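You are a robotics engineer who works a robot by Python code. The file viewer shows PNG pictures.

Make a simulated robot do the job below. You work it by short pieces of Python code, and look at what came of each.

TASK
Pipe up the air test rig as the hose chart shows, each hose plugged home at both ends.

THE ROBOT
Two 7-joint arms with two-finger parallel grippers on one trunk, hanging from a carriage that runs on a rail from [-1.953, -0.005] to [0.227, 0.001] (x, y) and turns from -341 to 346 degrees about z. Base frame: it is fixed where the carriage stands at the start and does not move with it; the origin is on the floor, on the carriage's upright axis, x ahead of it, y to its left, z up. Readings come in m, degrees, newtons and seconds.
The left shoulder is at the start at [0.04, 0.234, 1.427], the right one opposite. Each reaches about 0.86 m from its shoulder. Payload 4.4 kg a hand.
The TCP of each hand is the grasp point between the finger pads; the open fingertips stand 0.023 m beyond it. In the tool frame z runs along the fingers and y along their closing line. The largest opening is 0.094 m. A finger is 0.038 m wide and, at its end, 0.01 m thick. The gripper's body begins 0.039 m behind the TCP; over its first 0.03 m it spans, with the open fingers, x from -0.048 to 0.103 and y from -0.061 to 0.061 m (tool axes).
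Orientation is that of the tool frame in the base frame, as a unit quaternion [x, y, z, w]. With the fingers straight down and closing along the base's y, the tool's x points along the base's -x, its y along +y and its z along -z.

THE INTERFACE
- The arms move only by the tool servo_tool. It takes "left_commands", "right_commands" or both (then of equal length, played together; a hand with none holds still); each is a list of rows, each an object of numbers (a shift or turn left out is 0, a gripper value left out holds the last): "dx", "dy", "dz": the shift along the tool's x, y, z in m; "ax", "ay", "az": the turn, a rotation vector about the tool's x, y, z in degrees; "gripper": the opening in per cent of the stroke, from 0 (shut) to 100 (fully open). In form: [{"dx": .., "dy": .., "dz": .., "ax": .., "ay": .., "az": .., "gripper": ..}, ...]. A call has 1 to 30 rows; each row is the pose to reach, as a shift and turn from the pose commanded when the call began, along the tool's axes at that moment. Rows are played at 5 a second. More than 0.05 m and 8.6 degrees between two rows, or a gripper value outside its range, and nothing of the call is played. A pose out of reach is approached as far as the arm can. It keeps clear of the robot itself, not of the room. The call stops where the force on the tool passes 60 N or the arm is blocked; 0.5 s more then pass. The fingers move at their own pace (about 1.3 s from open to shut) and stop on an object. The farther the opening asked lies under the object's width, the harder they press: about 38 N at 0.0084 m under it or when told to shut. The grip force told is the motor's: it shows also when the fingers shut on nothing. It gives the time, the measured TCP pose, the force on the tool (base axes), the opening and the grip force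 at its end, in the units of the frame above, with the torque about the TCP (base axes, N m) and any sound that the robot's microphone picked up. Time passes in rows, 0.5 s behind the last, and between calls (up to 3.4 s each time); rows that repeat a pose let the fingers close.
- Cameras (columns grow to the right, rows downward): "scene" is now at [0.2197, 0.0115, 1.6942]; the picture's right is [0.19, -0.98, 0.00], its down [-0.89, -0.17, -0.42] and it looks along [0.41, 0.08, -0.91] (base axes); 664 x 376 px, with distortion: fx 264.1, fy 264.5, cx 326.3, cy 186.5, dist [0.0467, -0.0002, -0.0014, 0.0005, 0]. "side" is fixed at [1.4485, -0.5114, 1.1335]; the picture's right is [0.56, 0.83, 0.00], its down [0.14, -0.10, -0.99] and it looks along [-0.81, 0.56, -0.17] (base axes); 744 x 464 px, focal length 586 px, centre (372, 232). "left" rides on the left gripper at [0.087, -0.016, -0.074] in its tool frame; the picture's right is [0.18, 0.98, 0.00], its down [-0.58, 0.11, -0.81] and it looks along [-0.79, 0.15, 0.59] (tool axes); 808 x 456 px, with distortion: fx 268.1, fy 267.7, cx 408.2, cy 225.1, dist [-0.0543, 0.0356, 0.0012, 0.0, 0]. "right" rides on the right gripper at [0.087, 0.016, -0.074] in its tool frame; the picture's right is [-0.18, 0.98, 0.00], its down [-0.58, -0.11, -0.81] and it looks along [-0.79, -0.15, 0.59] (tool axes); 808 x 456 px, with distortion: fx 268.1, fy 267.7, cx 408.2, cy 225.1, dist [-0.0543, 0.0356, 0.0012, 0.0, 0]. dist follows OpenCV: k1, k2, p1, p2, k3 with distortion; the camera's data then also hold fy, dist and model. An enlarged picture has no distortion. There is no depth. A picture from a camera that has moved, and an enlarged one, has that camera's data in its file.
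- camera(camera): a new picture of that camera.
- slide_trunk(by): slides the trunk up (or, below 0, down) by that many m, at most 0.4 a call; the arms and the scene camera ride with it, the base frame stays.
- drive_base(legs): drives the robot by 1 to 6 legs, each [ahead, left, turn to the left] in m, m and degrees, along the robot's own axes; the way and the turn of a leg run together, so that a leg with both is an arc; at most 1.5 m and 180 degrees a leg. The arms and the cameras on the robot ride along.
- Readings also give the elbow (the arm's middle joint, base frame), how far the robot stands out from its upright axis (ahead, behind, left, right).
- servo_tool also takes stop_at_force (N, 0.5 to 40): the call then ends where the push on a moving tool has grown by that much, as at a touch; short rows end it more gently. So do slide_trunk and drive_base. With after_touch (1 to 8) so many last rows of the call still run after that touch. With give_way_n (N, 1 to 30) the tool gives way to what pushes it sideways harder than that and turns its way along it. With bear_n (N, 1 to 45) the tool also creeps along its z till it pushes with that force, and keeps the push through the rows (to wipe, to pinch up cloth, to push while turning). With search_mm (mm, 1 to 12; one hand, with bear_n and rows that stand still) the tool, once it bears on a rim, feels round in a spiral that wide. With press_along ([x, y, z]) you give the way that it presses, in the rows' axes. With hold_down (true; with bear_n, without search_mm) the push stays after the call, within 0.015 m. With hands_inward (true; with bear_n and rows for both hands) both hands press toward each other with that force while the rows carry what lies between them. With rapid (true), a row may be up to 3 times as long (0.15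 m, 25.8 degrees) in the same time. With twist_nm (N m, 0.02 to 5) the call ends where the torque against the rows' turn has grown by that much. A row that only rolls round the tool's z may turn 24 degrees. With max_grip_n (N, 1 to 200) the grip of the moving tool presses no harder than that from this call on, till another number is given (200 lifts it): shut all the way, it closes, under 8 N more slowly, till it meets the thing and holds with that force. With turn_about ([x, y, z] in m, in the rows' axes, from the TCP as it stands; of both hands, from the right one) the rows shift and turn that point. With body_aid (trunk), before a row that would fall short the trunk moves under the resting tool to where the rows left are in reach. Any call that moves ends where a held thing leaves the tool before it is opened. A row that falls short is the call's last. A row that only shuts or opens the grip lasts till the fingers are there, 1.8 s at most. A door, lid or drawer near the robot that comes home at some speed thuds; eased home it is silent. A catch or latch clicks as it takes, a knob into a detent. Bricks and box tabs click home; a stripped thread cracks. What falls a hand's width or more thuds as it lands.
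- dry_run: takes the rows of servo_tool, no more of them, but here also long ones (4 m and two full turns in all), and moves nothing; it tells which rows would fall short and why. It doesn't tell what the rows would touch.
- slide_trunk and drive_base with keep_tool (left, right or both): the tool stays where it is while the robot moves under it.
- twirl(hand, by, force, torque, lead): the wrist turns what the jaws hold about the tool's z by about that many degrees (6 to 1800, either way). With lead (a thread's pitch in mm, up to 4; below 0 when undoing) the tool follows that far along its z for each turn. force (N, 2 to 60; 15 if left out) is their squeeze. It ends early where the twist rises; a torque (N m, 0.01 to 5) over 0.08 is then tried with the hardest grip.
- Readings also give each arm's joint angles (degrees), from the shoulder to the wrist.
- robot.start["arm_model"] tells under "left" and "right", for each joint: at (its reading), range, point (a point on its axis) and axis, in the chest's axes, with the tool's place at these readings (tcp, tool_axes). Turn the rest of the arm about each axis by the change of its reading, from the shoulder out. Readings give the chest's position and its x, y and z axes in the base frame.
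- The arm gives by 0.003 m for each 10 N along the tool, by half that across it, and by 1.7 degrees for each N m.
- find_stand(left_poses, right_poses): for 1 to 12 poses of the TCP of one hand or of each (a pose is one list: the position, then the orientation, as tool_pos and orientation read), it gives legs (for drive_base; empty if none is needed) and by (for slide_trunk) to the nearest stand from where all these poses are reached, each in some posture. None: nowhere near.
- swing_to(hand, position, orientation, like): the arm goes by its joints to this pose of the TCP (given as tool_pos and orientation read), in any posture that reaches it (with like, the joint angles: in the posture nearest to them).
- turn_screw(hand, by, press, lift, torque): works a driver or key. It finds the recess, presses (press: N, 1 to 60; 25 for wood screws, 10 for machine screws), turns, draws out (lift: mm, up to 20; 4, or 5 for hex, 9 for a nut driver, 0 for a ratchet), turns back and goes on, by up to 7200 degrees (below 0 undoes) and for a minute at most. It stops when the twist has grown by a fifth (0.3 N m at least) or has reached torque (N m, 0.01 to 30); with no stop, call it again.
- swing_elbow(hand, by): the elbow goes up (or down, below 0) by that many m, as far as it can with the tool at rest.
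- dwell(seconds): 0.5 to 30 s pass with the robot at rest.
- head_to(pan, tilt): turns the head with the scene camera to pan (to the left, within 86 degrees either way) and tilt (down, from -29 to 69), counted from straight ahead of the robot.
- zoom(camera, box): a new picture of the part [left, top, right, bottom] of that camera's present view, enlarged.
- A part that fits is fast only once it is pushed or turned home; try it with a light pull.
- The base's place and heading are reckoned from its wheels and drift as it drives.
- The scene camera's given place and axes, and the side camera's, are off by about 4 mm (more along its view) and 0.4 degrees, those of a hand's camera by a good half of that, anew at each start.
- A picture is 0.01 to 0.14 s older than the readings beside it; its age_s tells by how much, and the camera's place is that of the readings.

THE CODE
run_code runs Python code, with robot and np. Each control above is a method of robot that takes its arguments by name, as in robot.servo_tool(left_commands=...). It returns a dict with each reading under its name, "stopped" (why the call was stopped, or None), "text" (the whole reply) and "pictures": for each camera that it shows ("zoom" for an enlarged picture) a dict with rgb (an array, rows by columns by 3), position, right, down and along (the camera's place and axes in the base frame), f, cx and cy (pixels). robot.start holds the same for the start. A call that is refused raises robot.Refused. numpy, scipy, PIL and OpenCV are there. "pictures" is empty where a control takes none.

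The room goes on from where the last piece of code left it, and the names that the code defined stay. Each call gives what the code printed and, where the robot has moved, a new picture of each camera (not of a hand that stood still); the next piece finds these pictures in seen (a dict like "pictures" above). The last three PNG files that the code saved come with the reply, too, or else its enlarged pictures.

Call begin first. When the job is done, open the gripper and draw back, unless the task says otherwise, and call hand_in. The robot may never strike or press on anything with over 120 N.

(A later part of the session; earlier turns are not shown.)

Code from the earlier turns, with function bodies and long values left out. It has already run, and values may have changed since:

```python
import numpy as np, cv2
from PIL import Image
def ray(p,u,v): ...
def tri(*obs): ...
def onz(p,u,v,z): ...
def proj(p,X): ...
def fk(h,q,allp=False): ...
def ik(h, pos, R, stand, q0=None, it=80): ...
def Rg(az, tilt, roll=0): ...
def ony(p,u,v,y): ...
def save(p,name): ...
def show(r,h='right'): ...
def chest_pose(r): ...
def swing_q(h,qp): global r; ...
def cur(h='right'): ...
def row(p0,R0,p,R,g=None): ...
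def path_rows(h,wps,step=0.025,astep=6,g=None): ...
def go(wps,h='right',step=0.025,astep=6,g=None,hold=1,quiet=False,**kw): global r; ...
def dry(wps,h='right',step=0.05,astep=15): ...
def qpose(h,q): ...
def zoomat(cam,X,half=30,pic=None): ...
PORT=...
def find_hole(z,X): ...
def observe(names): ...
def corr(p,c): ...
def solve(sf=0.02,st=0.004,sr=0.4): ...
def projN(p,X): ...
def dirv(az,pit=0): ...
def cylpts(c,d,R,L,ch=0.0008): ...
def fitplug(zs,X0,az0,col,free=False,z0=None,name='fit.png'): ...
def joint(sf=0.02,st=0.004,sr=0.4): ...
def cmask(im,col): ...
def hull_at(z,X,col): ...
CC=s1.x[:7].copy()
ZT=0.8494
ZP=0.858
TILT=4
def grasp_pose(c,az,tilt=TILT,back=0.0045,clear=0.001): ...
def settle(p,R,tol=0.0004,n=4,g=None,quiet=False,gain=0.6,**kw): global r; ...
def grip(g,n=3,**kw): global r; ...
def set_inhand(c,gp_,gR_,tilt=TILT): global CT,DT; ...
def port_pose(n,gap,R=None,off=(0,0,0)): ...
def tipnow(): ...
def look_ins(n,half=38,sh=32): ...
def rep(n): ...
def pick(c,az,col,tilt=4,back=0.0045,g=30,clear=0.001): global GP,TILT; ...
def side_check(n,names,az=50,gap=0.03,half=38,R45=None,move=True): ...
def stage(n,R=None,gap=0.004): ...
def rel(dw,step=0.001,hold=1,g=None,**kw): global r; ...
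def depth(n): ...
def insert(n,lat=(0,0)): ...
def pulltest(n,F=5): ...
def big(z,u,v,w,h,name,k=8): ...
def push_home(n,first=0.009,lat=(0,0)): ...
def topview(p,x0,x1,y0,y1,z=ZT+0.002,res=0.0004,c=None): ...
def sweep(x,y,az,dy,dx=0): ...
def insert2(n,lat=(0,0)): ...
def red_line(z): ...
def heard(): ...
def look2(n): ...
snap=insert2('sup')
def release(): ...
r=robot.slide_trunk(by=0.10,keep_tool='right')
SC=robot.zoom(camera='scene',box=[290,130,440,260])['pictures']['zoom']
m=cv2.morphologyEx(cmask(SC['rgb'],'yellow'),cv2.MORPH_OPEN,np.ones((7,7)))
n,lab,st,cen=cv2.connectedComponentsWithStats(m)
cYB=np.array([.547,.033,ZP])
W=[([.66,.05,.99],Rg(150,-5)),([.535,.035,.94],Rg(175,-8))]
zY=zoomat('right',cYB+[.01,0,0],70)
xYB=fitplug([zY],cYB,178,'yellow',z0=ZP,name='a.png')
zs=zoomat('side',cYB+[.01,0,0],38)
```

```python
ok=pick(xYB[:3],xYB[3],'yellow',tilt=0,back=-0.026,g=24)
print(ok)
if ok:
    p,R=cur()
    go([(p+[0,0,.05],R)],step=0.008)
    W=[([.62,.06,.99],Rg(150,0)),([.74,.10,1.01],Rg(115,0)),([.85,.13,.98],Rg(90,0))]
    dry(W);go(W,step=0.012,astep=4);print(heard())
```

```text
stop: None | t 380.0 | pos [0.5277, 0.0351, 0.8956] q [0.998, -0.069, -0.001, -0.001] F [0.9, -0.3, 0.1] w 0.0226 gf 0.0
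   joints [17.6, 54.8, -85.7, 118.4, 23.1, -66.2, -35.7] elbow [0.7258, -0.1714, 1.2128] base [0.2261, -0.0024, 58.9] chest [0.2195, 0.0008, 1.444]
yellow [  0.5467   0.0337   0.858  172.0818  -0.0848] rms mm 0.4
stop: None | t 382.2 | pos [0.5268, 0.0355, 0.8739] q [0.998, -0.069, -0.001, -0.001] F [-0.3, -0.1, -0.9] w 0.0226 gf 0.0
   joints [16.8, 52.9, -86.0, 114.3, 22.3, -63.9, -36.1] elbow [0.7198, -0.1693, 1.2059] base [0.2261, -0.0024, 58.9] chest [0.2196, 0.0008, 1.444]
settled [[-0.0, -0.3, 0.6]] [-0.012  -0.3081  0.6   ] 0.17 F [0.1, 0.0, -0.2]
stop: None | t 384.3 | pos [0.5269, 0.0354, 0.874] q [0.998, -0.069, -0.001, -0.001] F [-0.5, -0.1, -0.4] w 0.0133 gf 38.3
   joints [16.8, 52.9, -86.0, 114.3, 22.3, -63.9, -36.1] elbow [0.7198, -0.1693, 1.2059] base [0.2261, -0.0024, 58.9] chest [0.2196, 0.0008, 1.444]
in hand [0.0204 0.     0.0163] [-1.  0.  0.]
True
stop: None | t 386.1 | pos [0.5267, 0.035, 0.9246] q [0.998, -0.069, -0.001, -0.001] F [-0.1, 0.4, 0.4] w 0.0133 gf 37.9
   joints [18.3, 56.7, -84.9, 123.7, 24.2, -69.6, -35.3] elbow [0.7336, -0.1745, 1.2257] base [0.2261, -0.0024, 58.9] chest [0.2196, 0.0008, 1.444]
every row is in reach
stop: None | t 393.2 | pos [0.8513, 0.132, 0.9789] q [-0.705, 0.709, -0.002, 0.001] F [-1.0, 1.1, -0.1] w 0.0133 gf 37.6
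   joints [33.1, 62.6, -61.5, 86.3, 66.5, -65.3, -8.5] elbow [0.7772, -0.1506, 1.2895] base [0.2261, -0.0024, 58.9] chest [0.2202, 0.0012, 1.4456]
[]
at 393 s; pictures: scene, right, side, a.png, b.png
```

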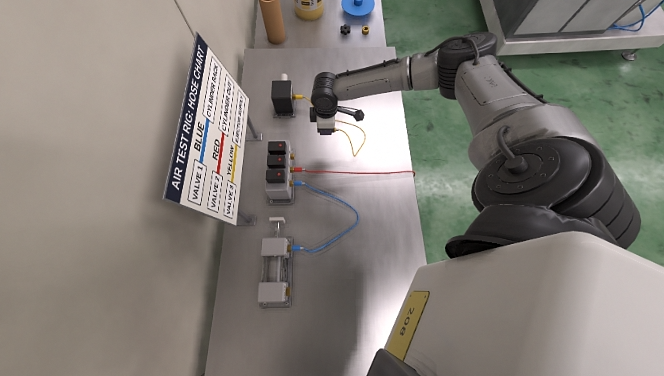

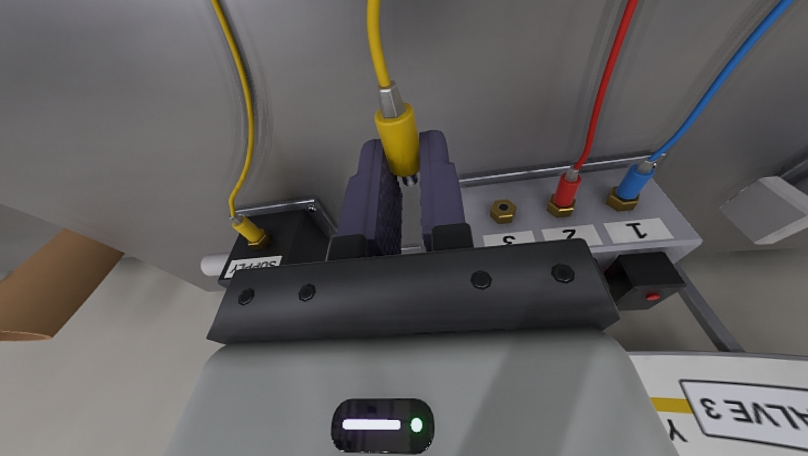

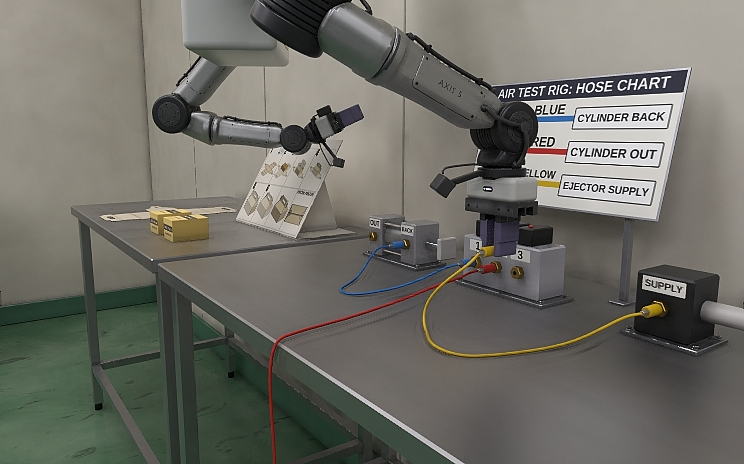

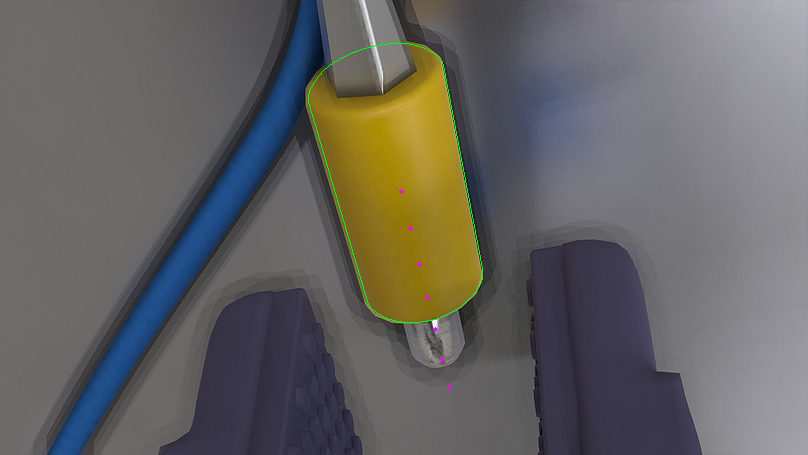

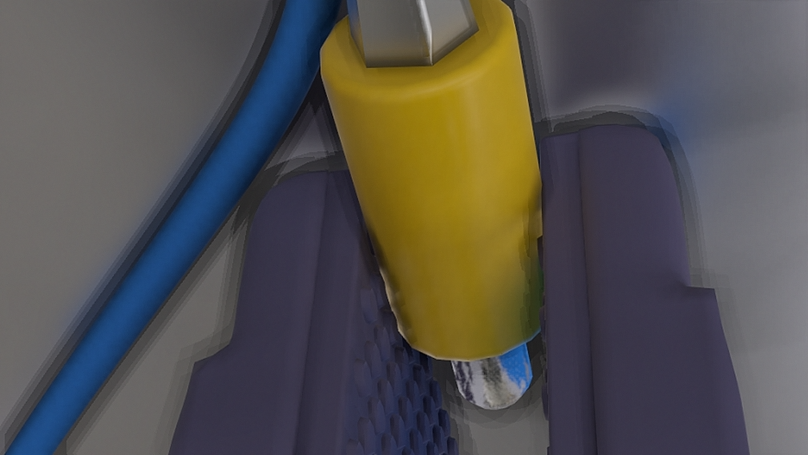

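```python
R0_=Rg(90,0)
go([([.86,.16,.93],R0_),([.86,.165,.884],R0_)],step=0.01,hold=1)
go([([.86,.165,.8742],R0_)],step=0.002,hold=2,stop_at_force=3)
grip(28,4)
p,R=cur();go([(p+[0,0,.07],R)],step=0.012)
W=[([.80,.0,.97],Rg(90,0)),([.738,-.13,.94],Rg(90,0)),([.738,-.205,.915],Rg(90,0))]
dry(W);go(W,step=0.02,hold=3,g=35)
ze=zoomat('right',np.array([.738,-.19,.835]),70);save(ze,'a.png')
zs=zoomat('side',np.array([.738,-.19,.85]),60);save(zs,'b.png')
```

```text
stop: None | t 395.8 | pos [0.8573, 0.166, 0.8826] q [0.709, -0.706, 0.0, 0.0] F [0.5, 0.1, -0.5] w 0.0133 gf 37.5
   joints [33.3, 47.7, -62.6, 62.8, 64.6, -58.7, -18.5] elbow [0.7451, -0.0815, 1.2253] base [0.2261, -0.0024, 58.9] chest [0.2203, 0.0011, 1.4456]
stop: None | t 397.4 | pos [0.8619, 0.164, 0.8754] q [-0.707, 0.707, 0.0, -0.002] F [0.7, -0.4, -0.2] w 0.0133 gf 38.5
   joints [33.2, 46.7, -62.3, 60.1, 65.3, -58.0, -20.3] elbow [0.7441, -0.0763, 1.2218] base [0.2261, -0.0024, 58.9] chest [0.2202, 0.0012, 1.4456]
stop: None | t 398.8 | pos [0.8619, 0.164, 0.8754] q [-0.707, 0.707, 0.0, -0.002] F [0.1, -1.2, -1.1] w 0.0264 gf 0.2
   joints [33.2, 46.7, -62.3, 60.1, 65.3, -58.0, -20.3] elbow [0.7441, -0.0763, 1.2218] base [0.2261, -0.0024, 58.9] chest [0.2203, 0.0011, 1.4456]
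stop: None | t 400.4 | pos [0.8618, 0.164, 0.9454] q [-0.707, 0.707, -0.001, -0.002] F [-0.5, -0.5, 0.0] w 0.0264 gf 0.1
   joints [34.5, 54.5, -60.6, 74.6, 65.3, -65.1, -13.9] elbow [0.768, -0.1081, 1.2574] base [0.2261, -0.0024, 58.9] chest [0.2204, 0.001, 1.4456]
every row is in reach
stop: None | t 405.4 | pos [0.7377, -0.2041, 0.9136] q [-0.706, 0.708, 0.003, 0.002] F [0.5, -0.6, 0.5] w 0.0325 gf 0.0
   joints [-5.8, 87.1, -75.6, 102.8, 28.5, -17.5, 30.8] elbow [0.7596, -0.2796, 1.3952] base [0.2261, -0.0024, 58.9] chest [0.2209, 0.0014, 1.4433]
at 405 s; pictures: scene, right, side, a.png, b.png
```

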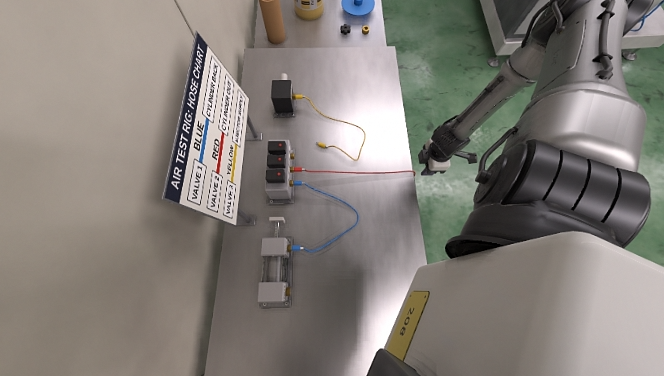

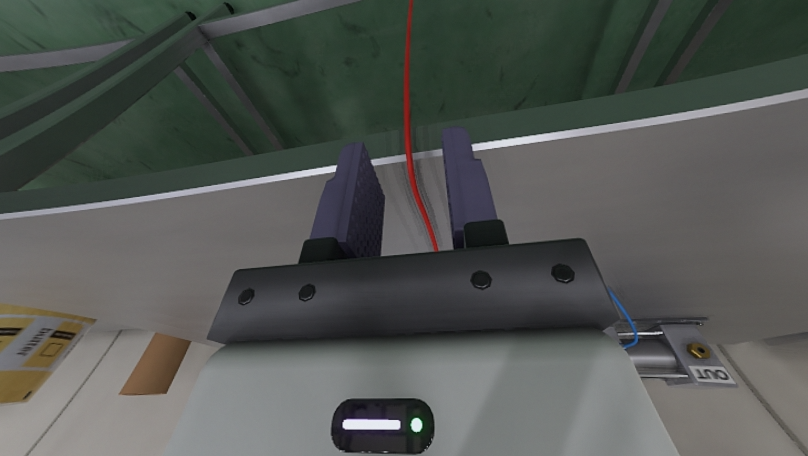

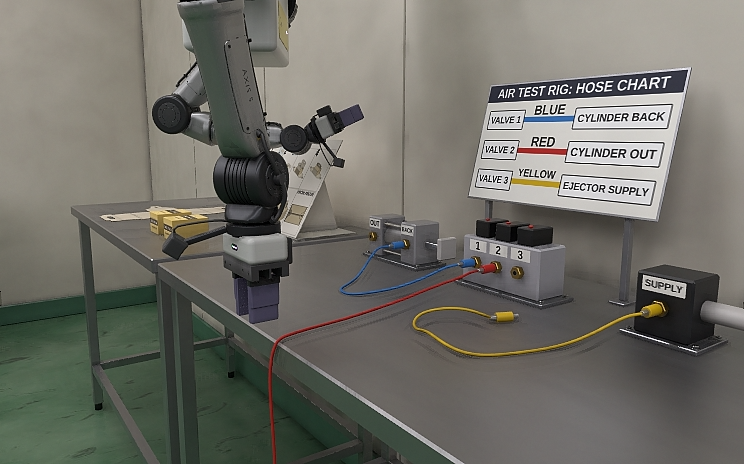

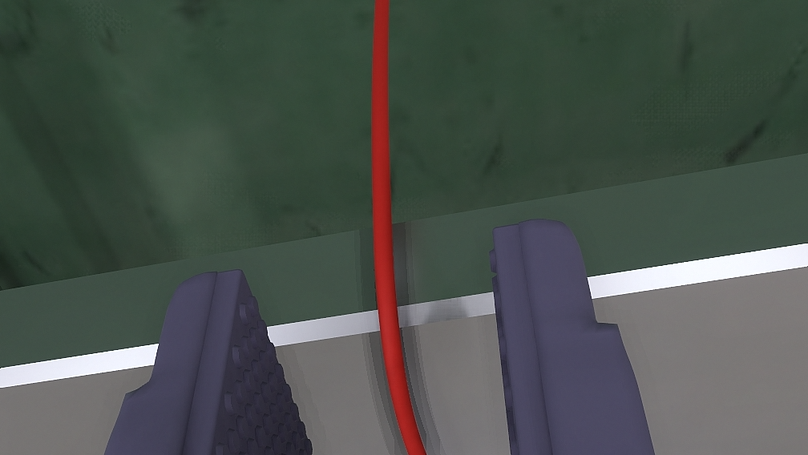

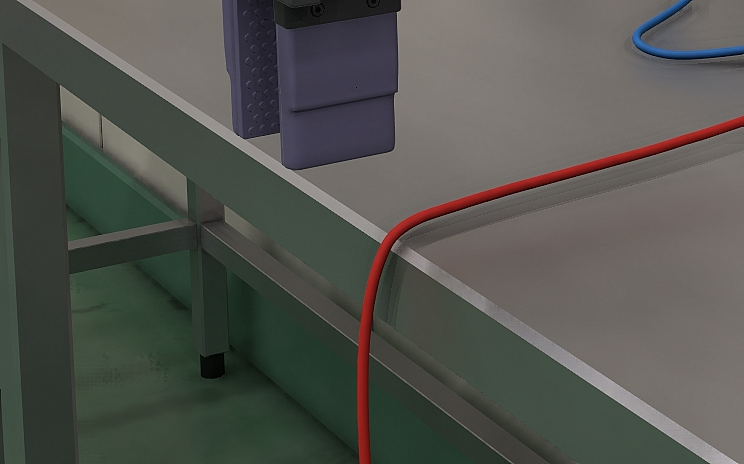

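```python
q=corr(ze,CC)
print('edge',onz(q,100,375,ZT),onz(q,700,277,ZT),onz(q,100,352,ZT-.002),onz(q,700,260,ZT-.002))
print('hose',ony(q,389,320,-.182),ony(q,382,200,-.19),ony(q,380,60,-.192))
zs2=dict(zs);k=zs['f']/3577;zs2['cx']=zs['cx']-18*k;zs2['cy']=zs['cy']+21*k
def onx(p,u,v,x):
    o,d=ray(p,u,v);return o+d*(x-o[0])/d[0]
for uv in [(450,207),(405,226),(388,244),(376,275),(368,310),(364,350),(363,400),(364,455)]:print(onx(zs2,*uv,0.738).round(4))
print('edge side',onz(zs2,600,385,ZT-.002),onz(zs2,200,125,ZT-.002))
```

```text
edge [ 0.8114 -0.1741  0.8494] [ 0.6811 -0.1759  0.8494] [ 0.8095 -0.1789  0.8474] [ 0.6809 -0.1785  0.8474]
hose [ 0.7435 -0.182   0.8555] [ 0.7434 -0.19    0.8257] [ 0.7437 -0.192   0.7667]
[ 0.738  -0.1551  0.8574]
[ 0.738  -0.1732  0.8538]
[ 0.738  -0.1801  0.8485]
[ 0.738  -0.1851  0.8379]
[ 0.738  -0.1886  0.8254]
[ 0.738  -0.1906  0.8107]
[ 0.738  -0.1916  0.7919]
[ 0.738  -0.1919  0.7709]
edge side [ 0.8844 -0.1789  0.8474] [ 0.5598 -0.182   0.8474]
at 405 s; pictures: none, as the robot has not moved
```

```python
Rp=Rg(90,0)
go([([.7425,-.204,.88],Rp)],step=0.008,hold=2,g=30)
go([([.7425,-.203,.829],Rp)],step=0.003,hold=2,stop_at_force=3)
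if not r['stopped']:
    zs=zoomat('side',np.array([.742,-.19,.83]),50);save(zs,'b.png')
    grip(0,6,max_grip_n=15)
    ze=zoomat('right',np.array([.742,-.19,.825]),70);save(ze,'a.png')
HA=[([.7425,-.203,.89],Rp),([.735,-.17,.95],Rp),([.72,-.125,1.05],Rp),([.705,-.04,1.12],Rp),([.70,.06,1.15],Rp),([.70,.10,1.18],Rp)]
dry(HA)
```

```text
stop: None | t 406.9 | pos [0.7419, -0.2066, 0.8791] q [0.707, -0.707, 0.0, 0.002] F [0.1, -0.3, 0.2] w 0.0284 gf 0.0
   joints [-4.3, 82.0, -76.5, 96.1, 33.5, -16.8, 24.5] elbow [0.7551, -0.2774, 1.3631] base [0.2261, -0.0024, 58.9] chest [0.2209, 0.0013, 1.4433]
stop: None | t 410.9 | pos [0.7405, -0.2006, 0.8293] q [0.707, -0.707, 0.0, 0.002] F [0.1, 0.0, -0.5] w 0.0284 gf 0.0
   joints [-1.2, 74.2, -78.9, 86.2, 38.5, -15.5, 18.3] elbow [0.7422, -0.2695, 1.3123] base [0.2261, -0.0024, 58.9] chest [0.2209, 0.0013, 1.4433]
stop: None | t 413.7 | pos [0.7404, -0.2006, 0.8292] q [-0.707, 0.708, 0.0, -0.002] F [0.1, -0.6, -0.4] w 0.0033 gf 17.2
   joints [-1.2, 74.2, -78.9, 86.2, 38.5, -15.5, 18.3] elbow [0.7422, -0.2695, 1.3123] base [0.2261, -0.0024, 58.9] chest [0.2209, 0.0013, 1.4433]
every row is in reach
at 414 s; pictures: scene, right, side, b.png, a.png
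```

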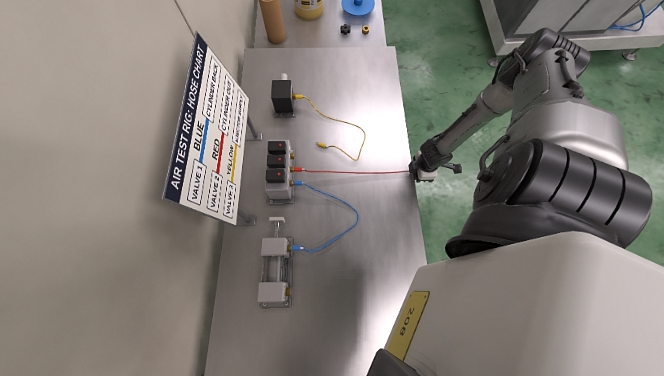

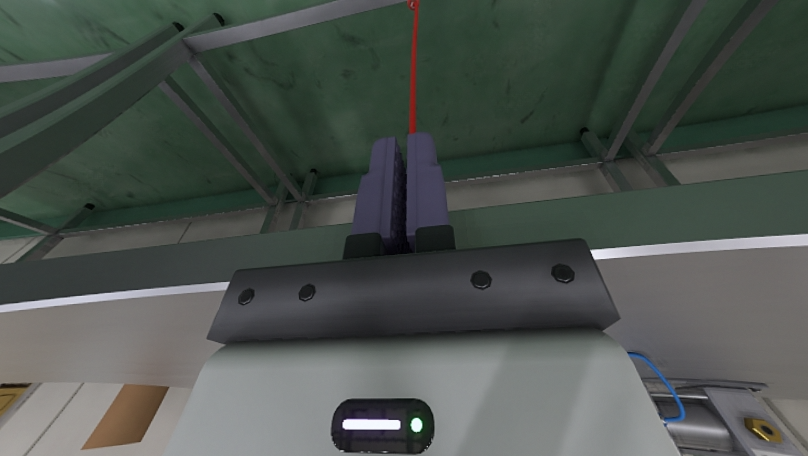

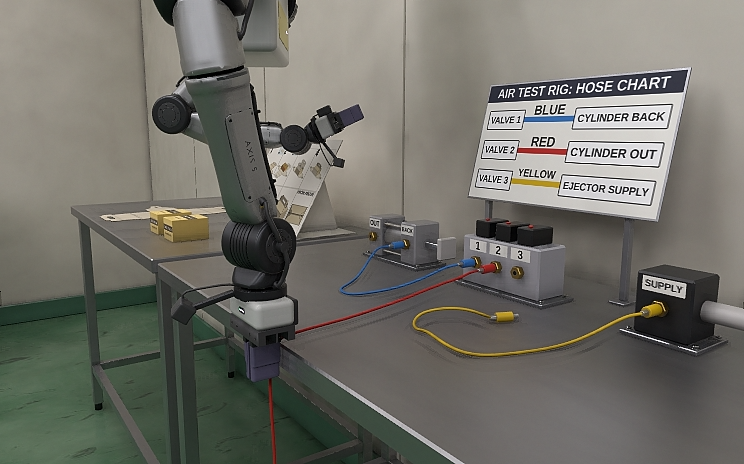

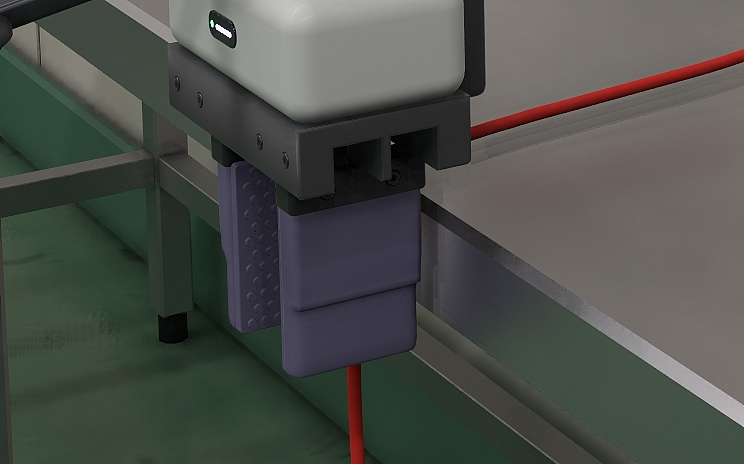

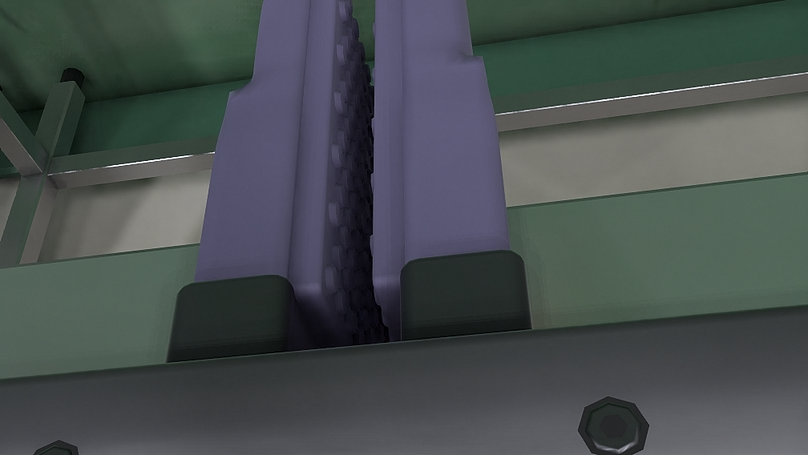

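```python
go([([.741,-.203,.885],Rp)],step=0.004,stop_at_force=4);print(heard())
if not r['stopped']:
    go(HA[1:4],step=0.01,stop_at_force=4);print(heard())
zs=robot.zoom(camera='side',box=[180,100,620,464])['pictures']['zoom'];save(zs,'c.png')
```

```text
stop: None | t 416.9 | pos [0.7429, -0.2029, 0.8844] q [-0.707, 0.708, -0.001, -0.001] F [-0.2, 0.6, -0.5] w 0.0033 gf 17.3
   joints [-4.3, 82.7, -76.0, 97.1, 34.3, -17.4, 23.9] elbow [0.7585, -0.2758, 1.3672] base [0.2261, -0.0024, 58.9] chest [0.2209, 0.0014, 1.4433]
[]
stop: None | t 430.3 | pos [0.7041, -0.0395, 1.1213] q [-0.706, 0.708, -0.001, 0.003] F [-0.6, -0.6, -0.5] w 0.0033 gf 16.8
   joints [5.5, 103.4, -53.9, 138.3, 58.7, -49.1, 21.8] elbow [0.7632, -0.2679, 1.5076] base [0.2261, -0.0024, 58.9] chest [0.2197, 0.0011, 1.4438]
[]
at 431 s; pictures: scene, right, side, c.png
```

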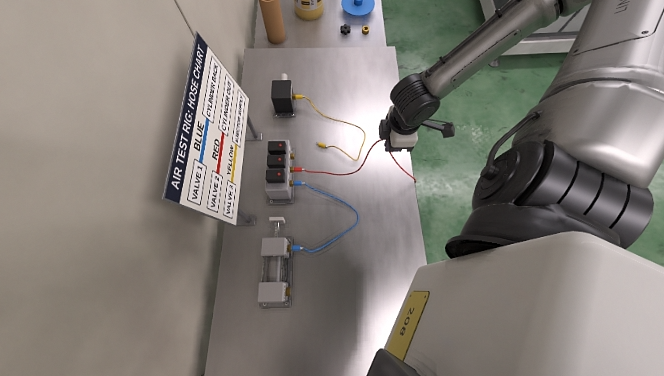

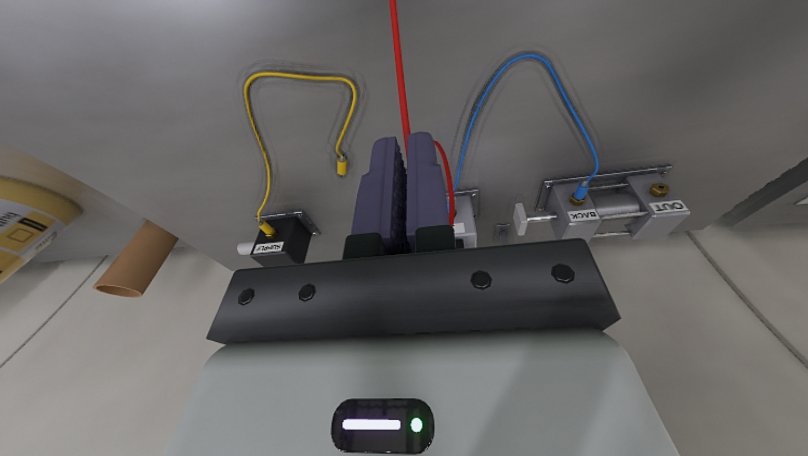

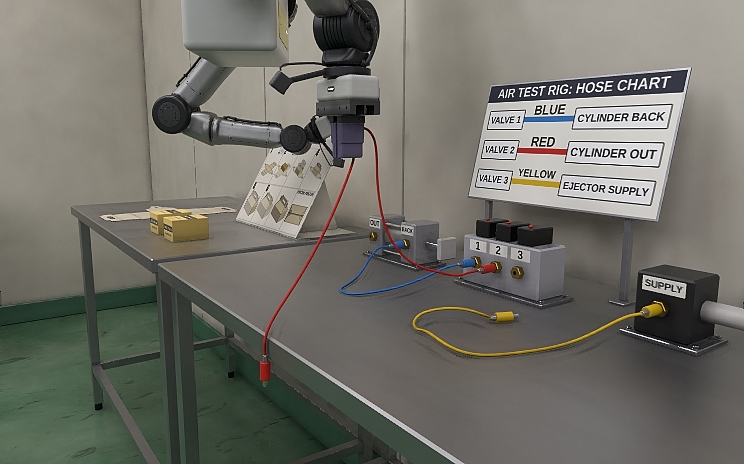

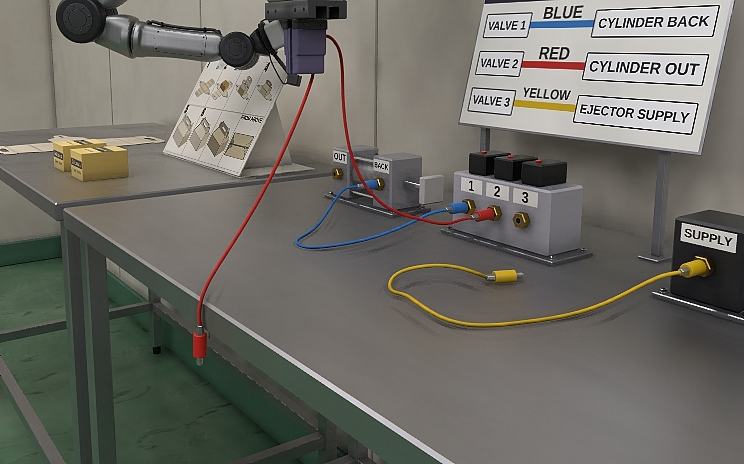

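```python
r=robot.slide_trunk(by=0.08,keep_tool='right');show(r)
go([([.70,.01,1.17],Rp),([.70,.06,1.18],Rp)],step=0.008,stop_at_force=3);print(heard())
zs=robot.zoom(camera='side',box=[180,100,620,464])['pictures']['zoom'];save(zs,'c.png')
```

```text
stop: None | t 432.9 | pos [0.7042, -0.0395, 1.1209] q [-0.706, 0.708, -0.001, 0.001] F [-1.2, -0.2, -1.4] w 0.0033 gf 17.4
   joints [4.1, 91.5, -58.4, 129.4, 49.4, -49.9, 22.7] elbow [0.7712, -0.265, 1.5054] base [0.2261, -0.0024, 58.9] chest [0.2206, 0.0, 1.523]
stop: None | t 438.1 | pos [0.6999, 0.0602, 1.1805] q [0.709, -0.705, 0.002, -0.003] F [0.6, -0.6, -0.7] w 0.0033 gf 17.1
   joints [16.1, 80.4, -47.7, 131.5, 61.1, -73.8, 19.3] elbow [0.7752, -0.2387, 1.4483] base [0.2261, -0.0024, 58.9] chest [0.2205, 0.0002, 1.523]
[]
at 438 s; pictures: scene, right, left, side, c.png
```

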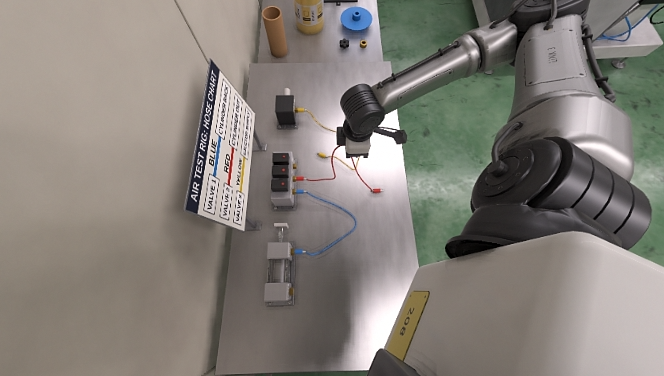

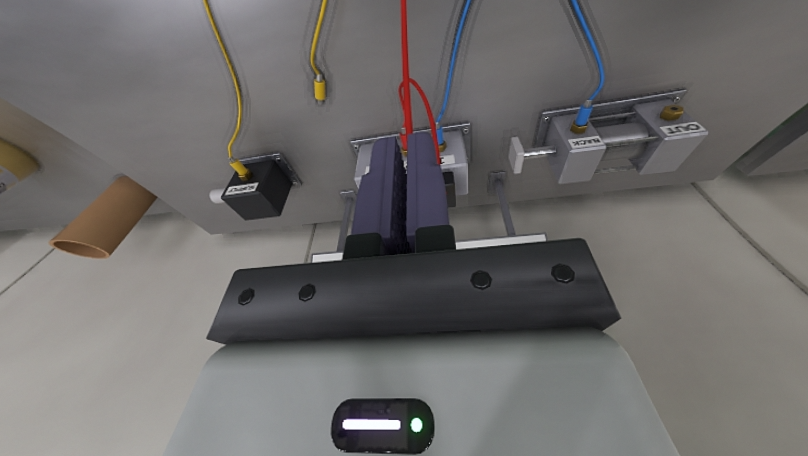

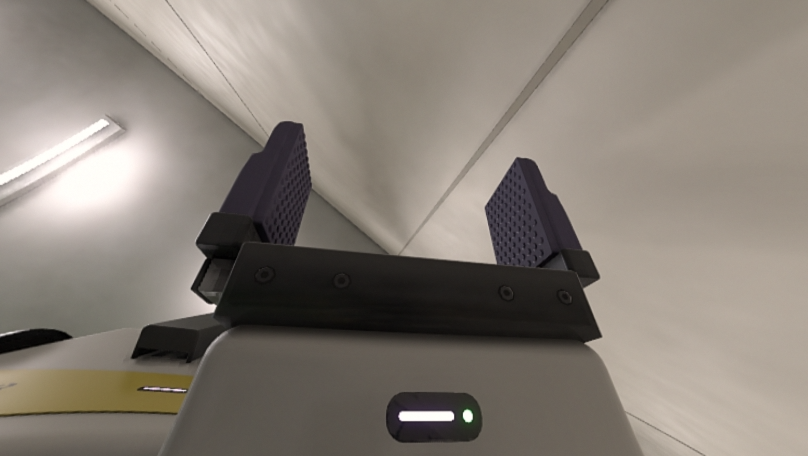

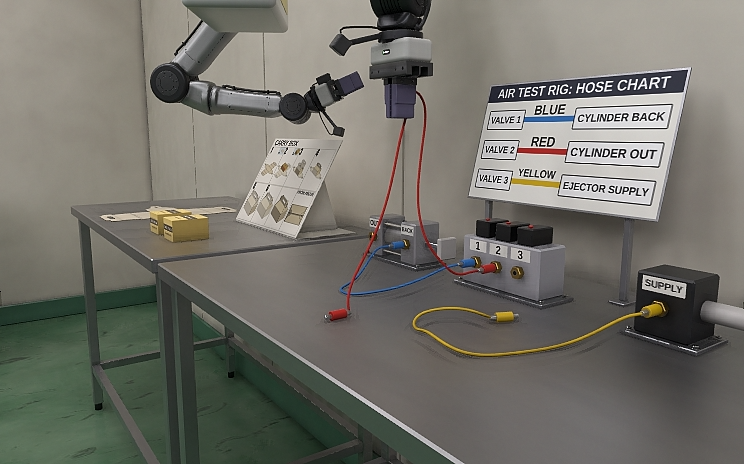

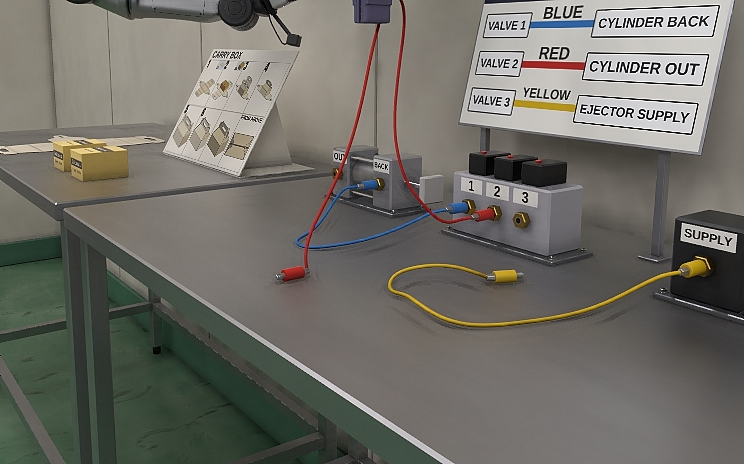

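```python
go([([.80,.03,1.15],Rg(95,0))],step=0.012,stop_at_force=4)
r=robot.slide_trunk(by=-0.085,keep_tool='right');show(r)
W=[([.89,0.0,1.07],Rg(105,0)),([.95,-.015,.97],Rg(115,0,-3)),([.975,-.02,.905],Rg(120,0,-5))]
dry(W);go(W,step=0.012,stop_at_force=4);print(heard())
SC=robot.zoom(camera='scene',box=[270,80,450,260])['pictures']['zoom'];save(SC,'a.png')
```

```text
stop: None | t 443.2 | pos [0.7984, 0.0299, 1.1478] q [0.738, -0.675, -0.001, 0.0] F [0.1, -0.4, 0.3] w 0.0033 gf 17.3
   joints [13.7, 85.6, -48.3, 114.9, 69.7, -61.2, -3.9] elbow [0.7766, -0.2537, 1.4761] base [0.2261, -0.0024, 58.9] chest [0.2206, 0.0, 1.523]
stop: None | t 445.1 | pos [0.7978, 0.0285, 1.1492] q [0.738, -0.675, -0.001, 0.0] F [-0.2, 0.2, 0.0] w 0.0033 gf 16.7
   joints [17.7, 94.1, -44.5, 121.9, 78.8, -65.3, -4.3] elbow [0.7728, -0.2641, 1.4512] base [0.2261, -0.0024, 58.9] chest [0.2205, 0.0014, 1.4404]
every row is in reach
stop: None | t 458.0 | pos [0.973, -0.0215, 0.9026] q [0.865, -0.5, 0.022, -0.036] F [-0.1, -0.3, 0.5] w 0.0033 gf 16.8
   joints [17.4, 62.7, -47.8, 57.3, 78.3, -48.9, -74.0] elbow [0.757, -0.1875, 1.2634] base [0.2261, -0.0024, 58.9] chest [0.2204, 0.0015, 1.4404]
[]
at 458 s; pictures: scene, right, left, side, a.png
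```

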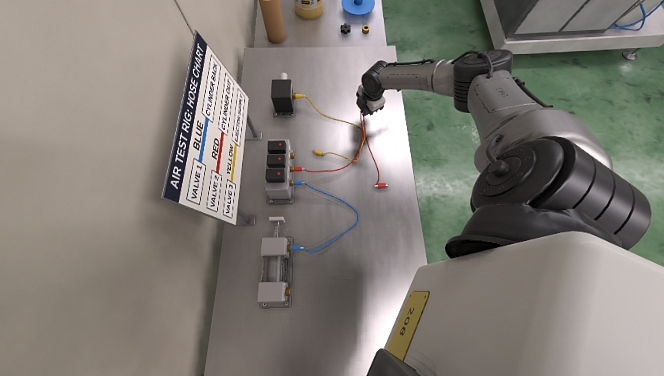

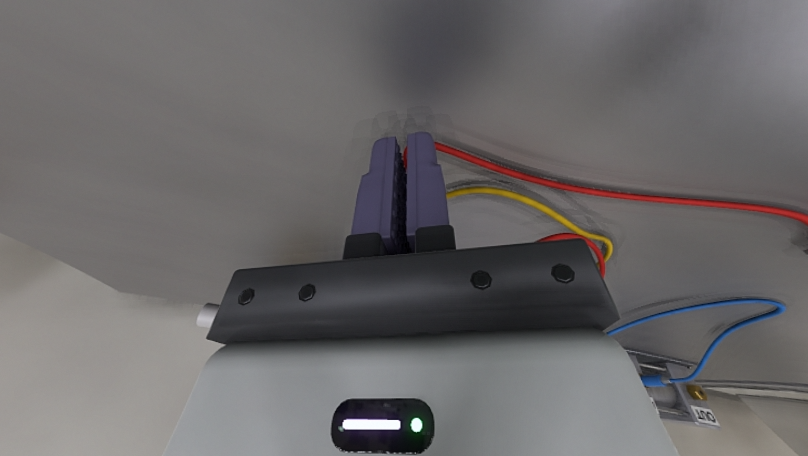

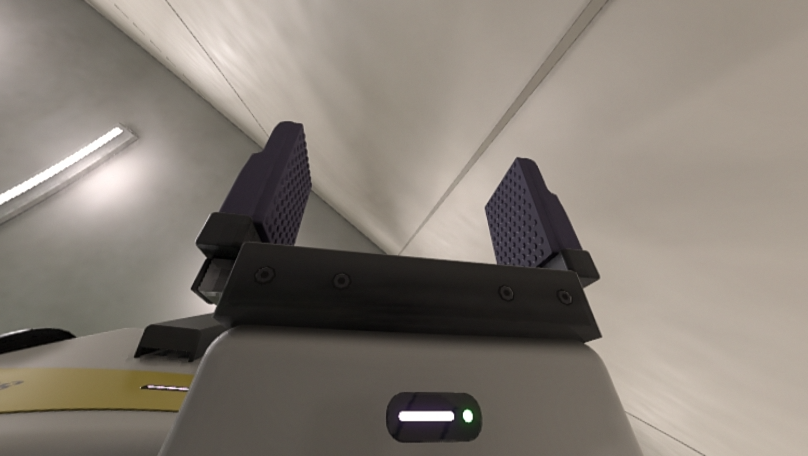

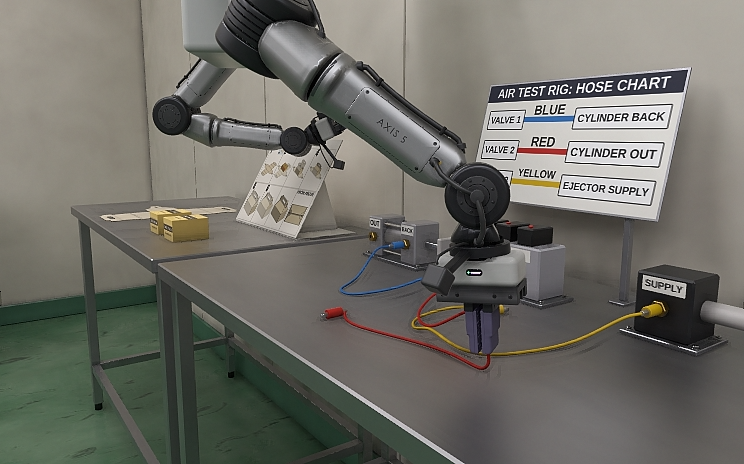

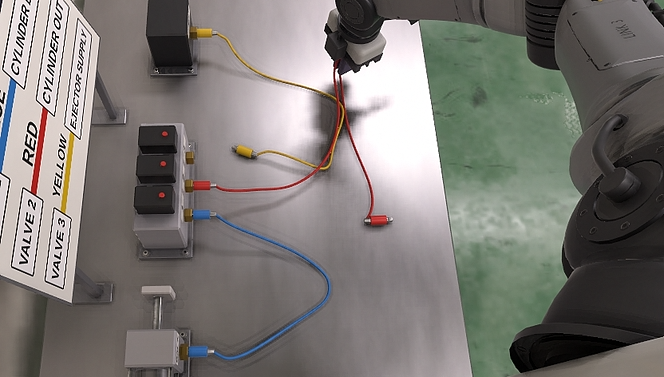

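```python
W=[([.965,-.035,.90],Rg(105,-30,-8))]
dry(W);go(W,step=0.008,astep=4,stop_at_force=4)
grip(30,5,max_grip_n=200)
p,R=cur()
go([(p+[0.0,-.03,.03],R),([.94,-.06,1.0],Rg(120,-10))],step=0.012);print(heard())
SC=robot.zoom(camera='scene',box=[270,80,450,260])['pictures']['zoom'];save(SC,'a.png')
zs=robot.zoom(camera='side',box=[300,240,580,400])['pictures']['zoom'];save(zs,'c.png')
m=cv2.morphologyEx(cmask(SC['rgb'],'red'),cv2.MORPH_OPEN,np.ones((6,6)));n,lab,st,cen=cv2.connectedComponentsWithStats(m)
for c_,s_ in zip(cen[1:],st[1:]):print(c_,s_,onz(SC,*c_,ZP))
```

```text
every row is in reach
stop: None | t 460.3 | pos [0.9672, -0.0337, 0.9006] q [0.753, -0.601, 0.246, 0.104] F [0.4, 0.1, -0.4] w 0.0033 gf 16.7
   joints [25.0, 57.3, -57.4, 58.2, 46.1, -69.8, -33.6] elbow [0.7579, -0.1483, 1.2446] base [0.2261, -0.0024, 58.9] chest [0.2205, 0.0014, 1.4404]
stop: None | t 462.1 | pos [0.9671, -0.0336, 0.9005] q [0.753, -0.601, 0.246, 0.104] F [-0.3, -0.6, 0.5] w 0.0286 gf 0.1
   joints [25.0, 57.3, -57.4, 58.2, 46.1, -69.8, -33.6] elbow [0.7579, -0.1483, 1.2446] base [0.2261, -0.0024, 58.9] chest [0.2205, 0.0014, 1.4404]
stop: None | t 465.1 | pos [0.9396, -0.059, 1.0009] q [0.863, -0.498, 0.076, 0.043] F [0.2, 0.3, 0.3] w 0.0286 gf 0.0
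   joints [14.4, 80.7, -52.1, 84.5, 72.7, -57.6, -53.2] elbow [0.7724, -0.245, 1.3661] base [0.2261, -0.0024, 58.9] chest [0.2205, 0.0014, 1.4404]
[]
[ 38.5 160.5] [ 36 158   6   6  36] [0.8097 0.5059 0.858 ]
[ 37.5 167.5] [ 35 165   6   6  36] [0.7964 0.506  0.858 ]
[202.0455 186.0909] [195 182  15   9 132] [0.7551 0.2269 0.858 ]
[ 34.5 189. ] [ 32 186   6   7  42] [0.7565 0.5061 0.858 ]
[379.  220.5] [372 217  15   8 120] [ 0.6863 -0.0624  0.858 ]
at 465 s; pictures: scene, right, side, a.png, c.png
```

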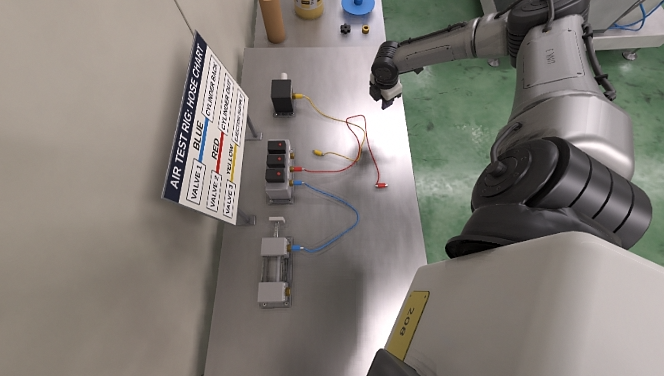

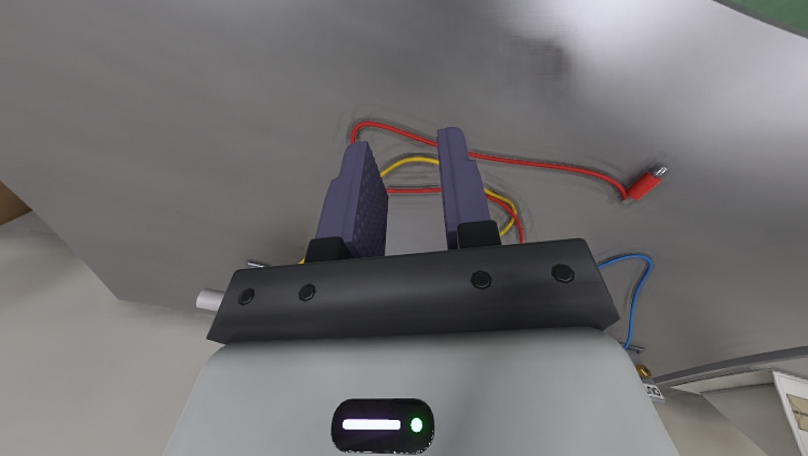

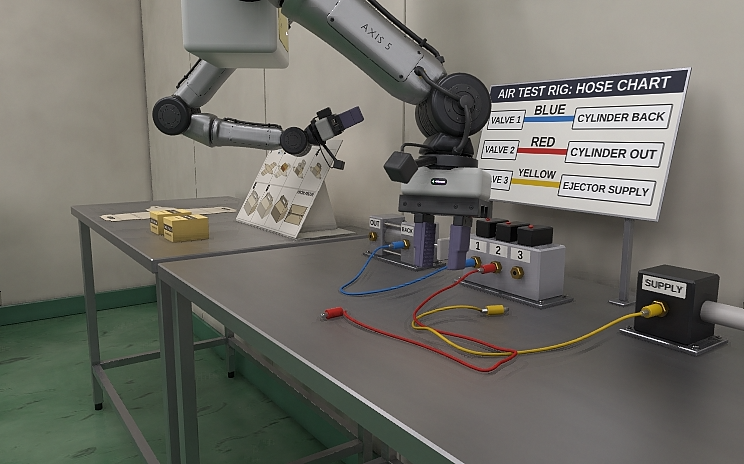

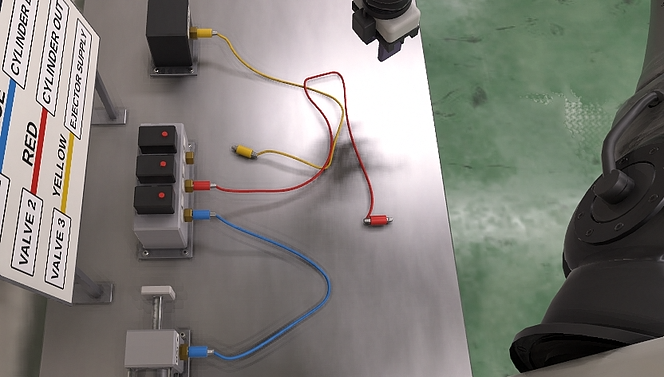

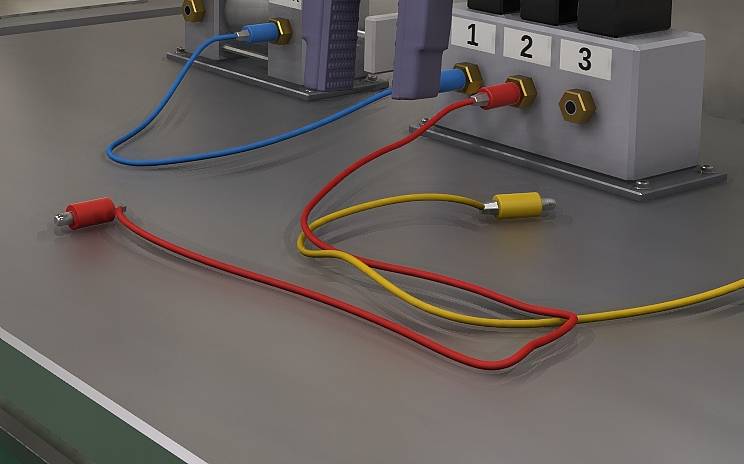

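```python
cRB=np.array([.688,-.060,ZP])
W=[([.80,-.06,1.0],Rg(170,-5)),([.70,-.07,.97],Rg(225,-5)),([.688,-.075,.94],Rg(262,-6))]
dry(W);go(W,step=0.02,hold=3,g=30)
zR=zoomat('right',cRB+[0,.005,0],70)
xRB=fitplug([zR],cRB,268,'red',z0=ZP,name='a.png')
zs=zoomat('side',cRB+[.01,0,0],38);save(zs,'b.png')
Image.fromarray(topview(zR,.61,.79,-.12,0.02,res=0.00025)).save('c.png')
```

```text
every row is in reach
stop: None | t 470.9 | pos [0.6887, -0.0764, 0.9402] q [0.754, 0.654, 0.037, -0.037] F [0.3, 0.3, -0.2] w 0.0286 gf 0.1
   joints [0.2, 83.2, -68.7, 117.6, 28.6, -35.3, -138.8] elbow [0.7621, -0.2667, 1.3665] base [0.2261, -0.0024, 58.9] chest [0.2205, 0.0014, 1.4404]
red [  0.6899  -0.0597   0.858  273.142   -0.0469] rms mm 0.9
at 471 s; pictures: scene, right, side, a.png, b.png, c.png
```

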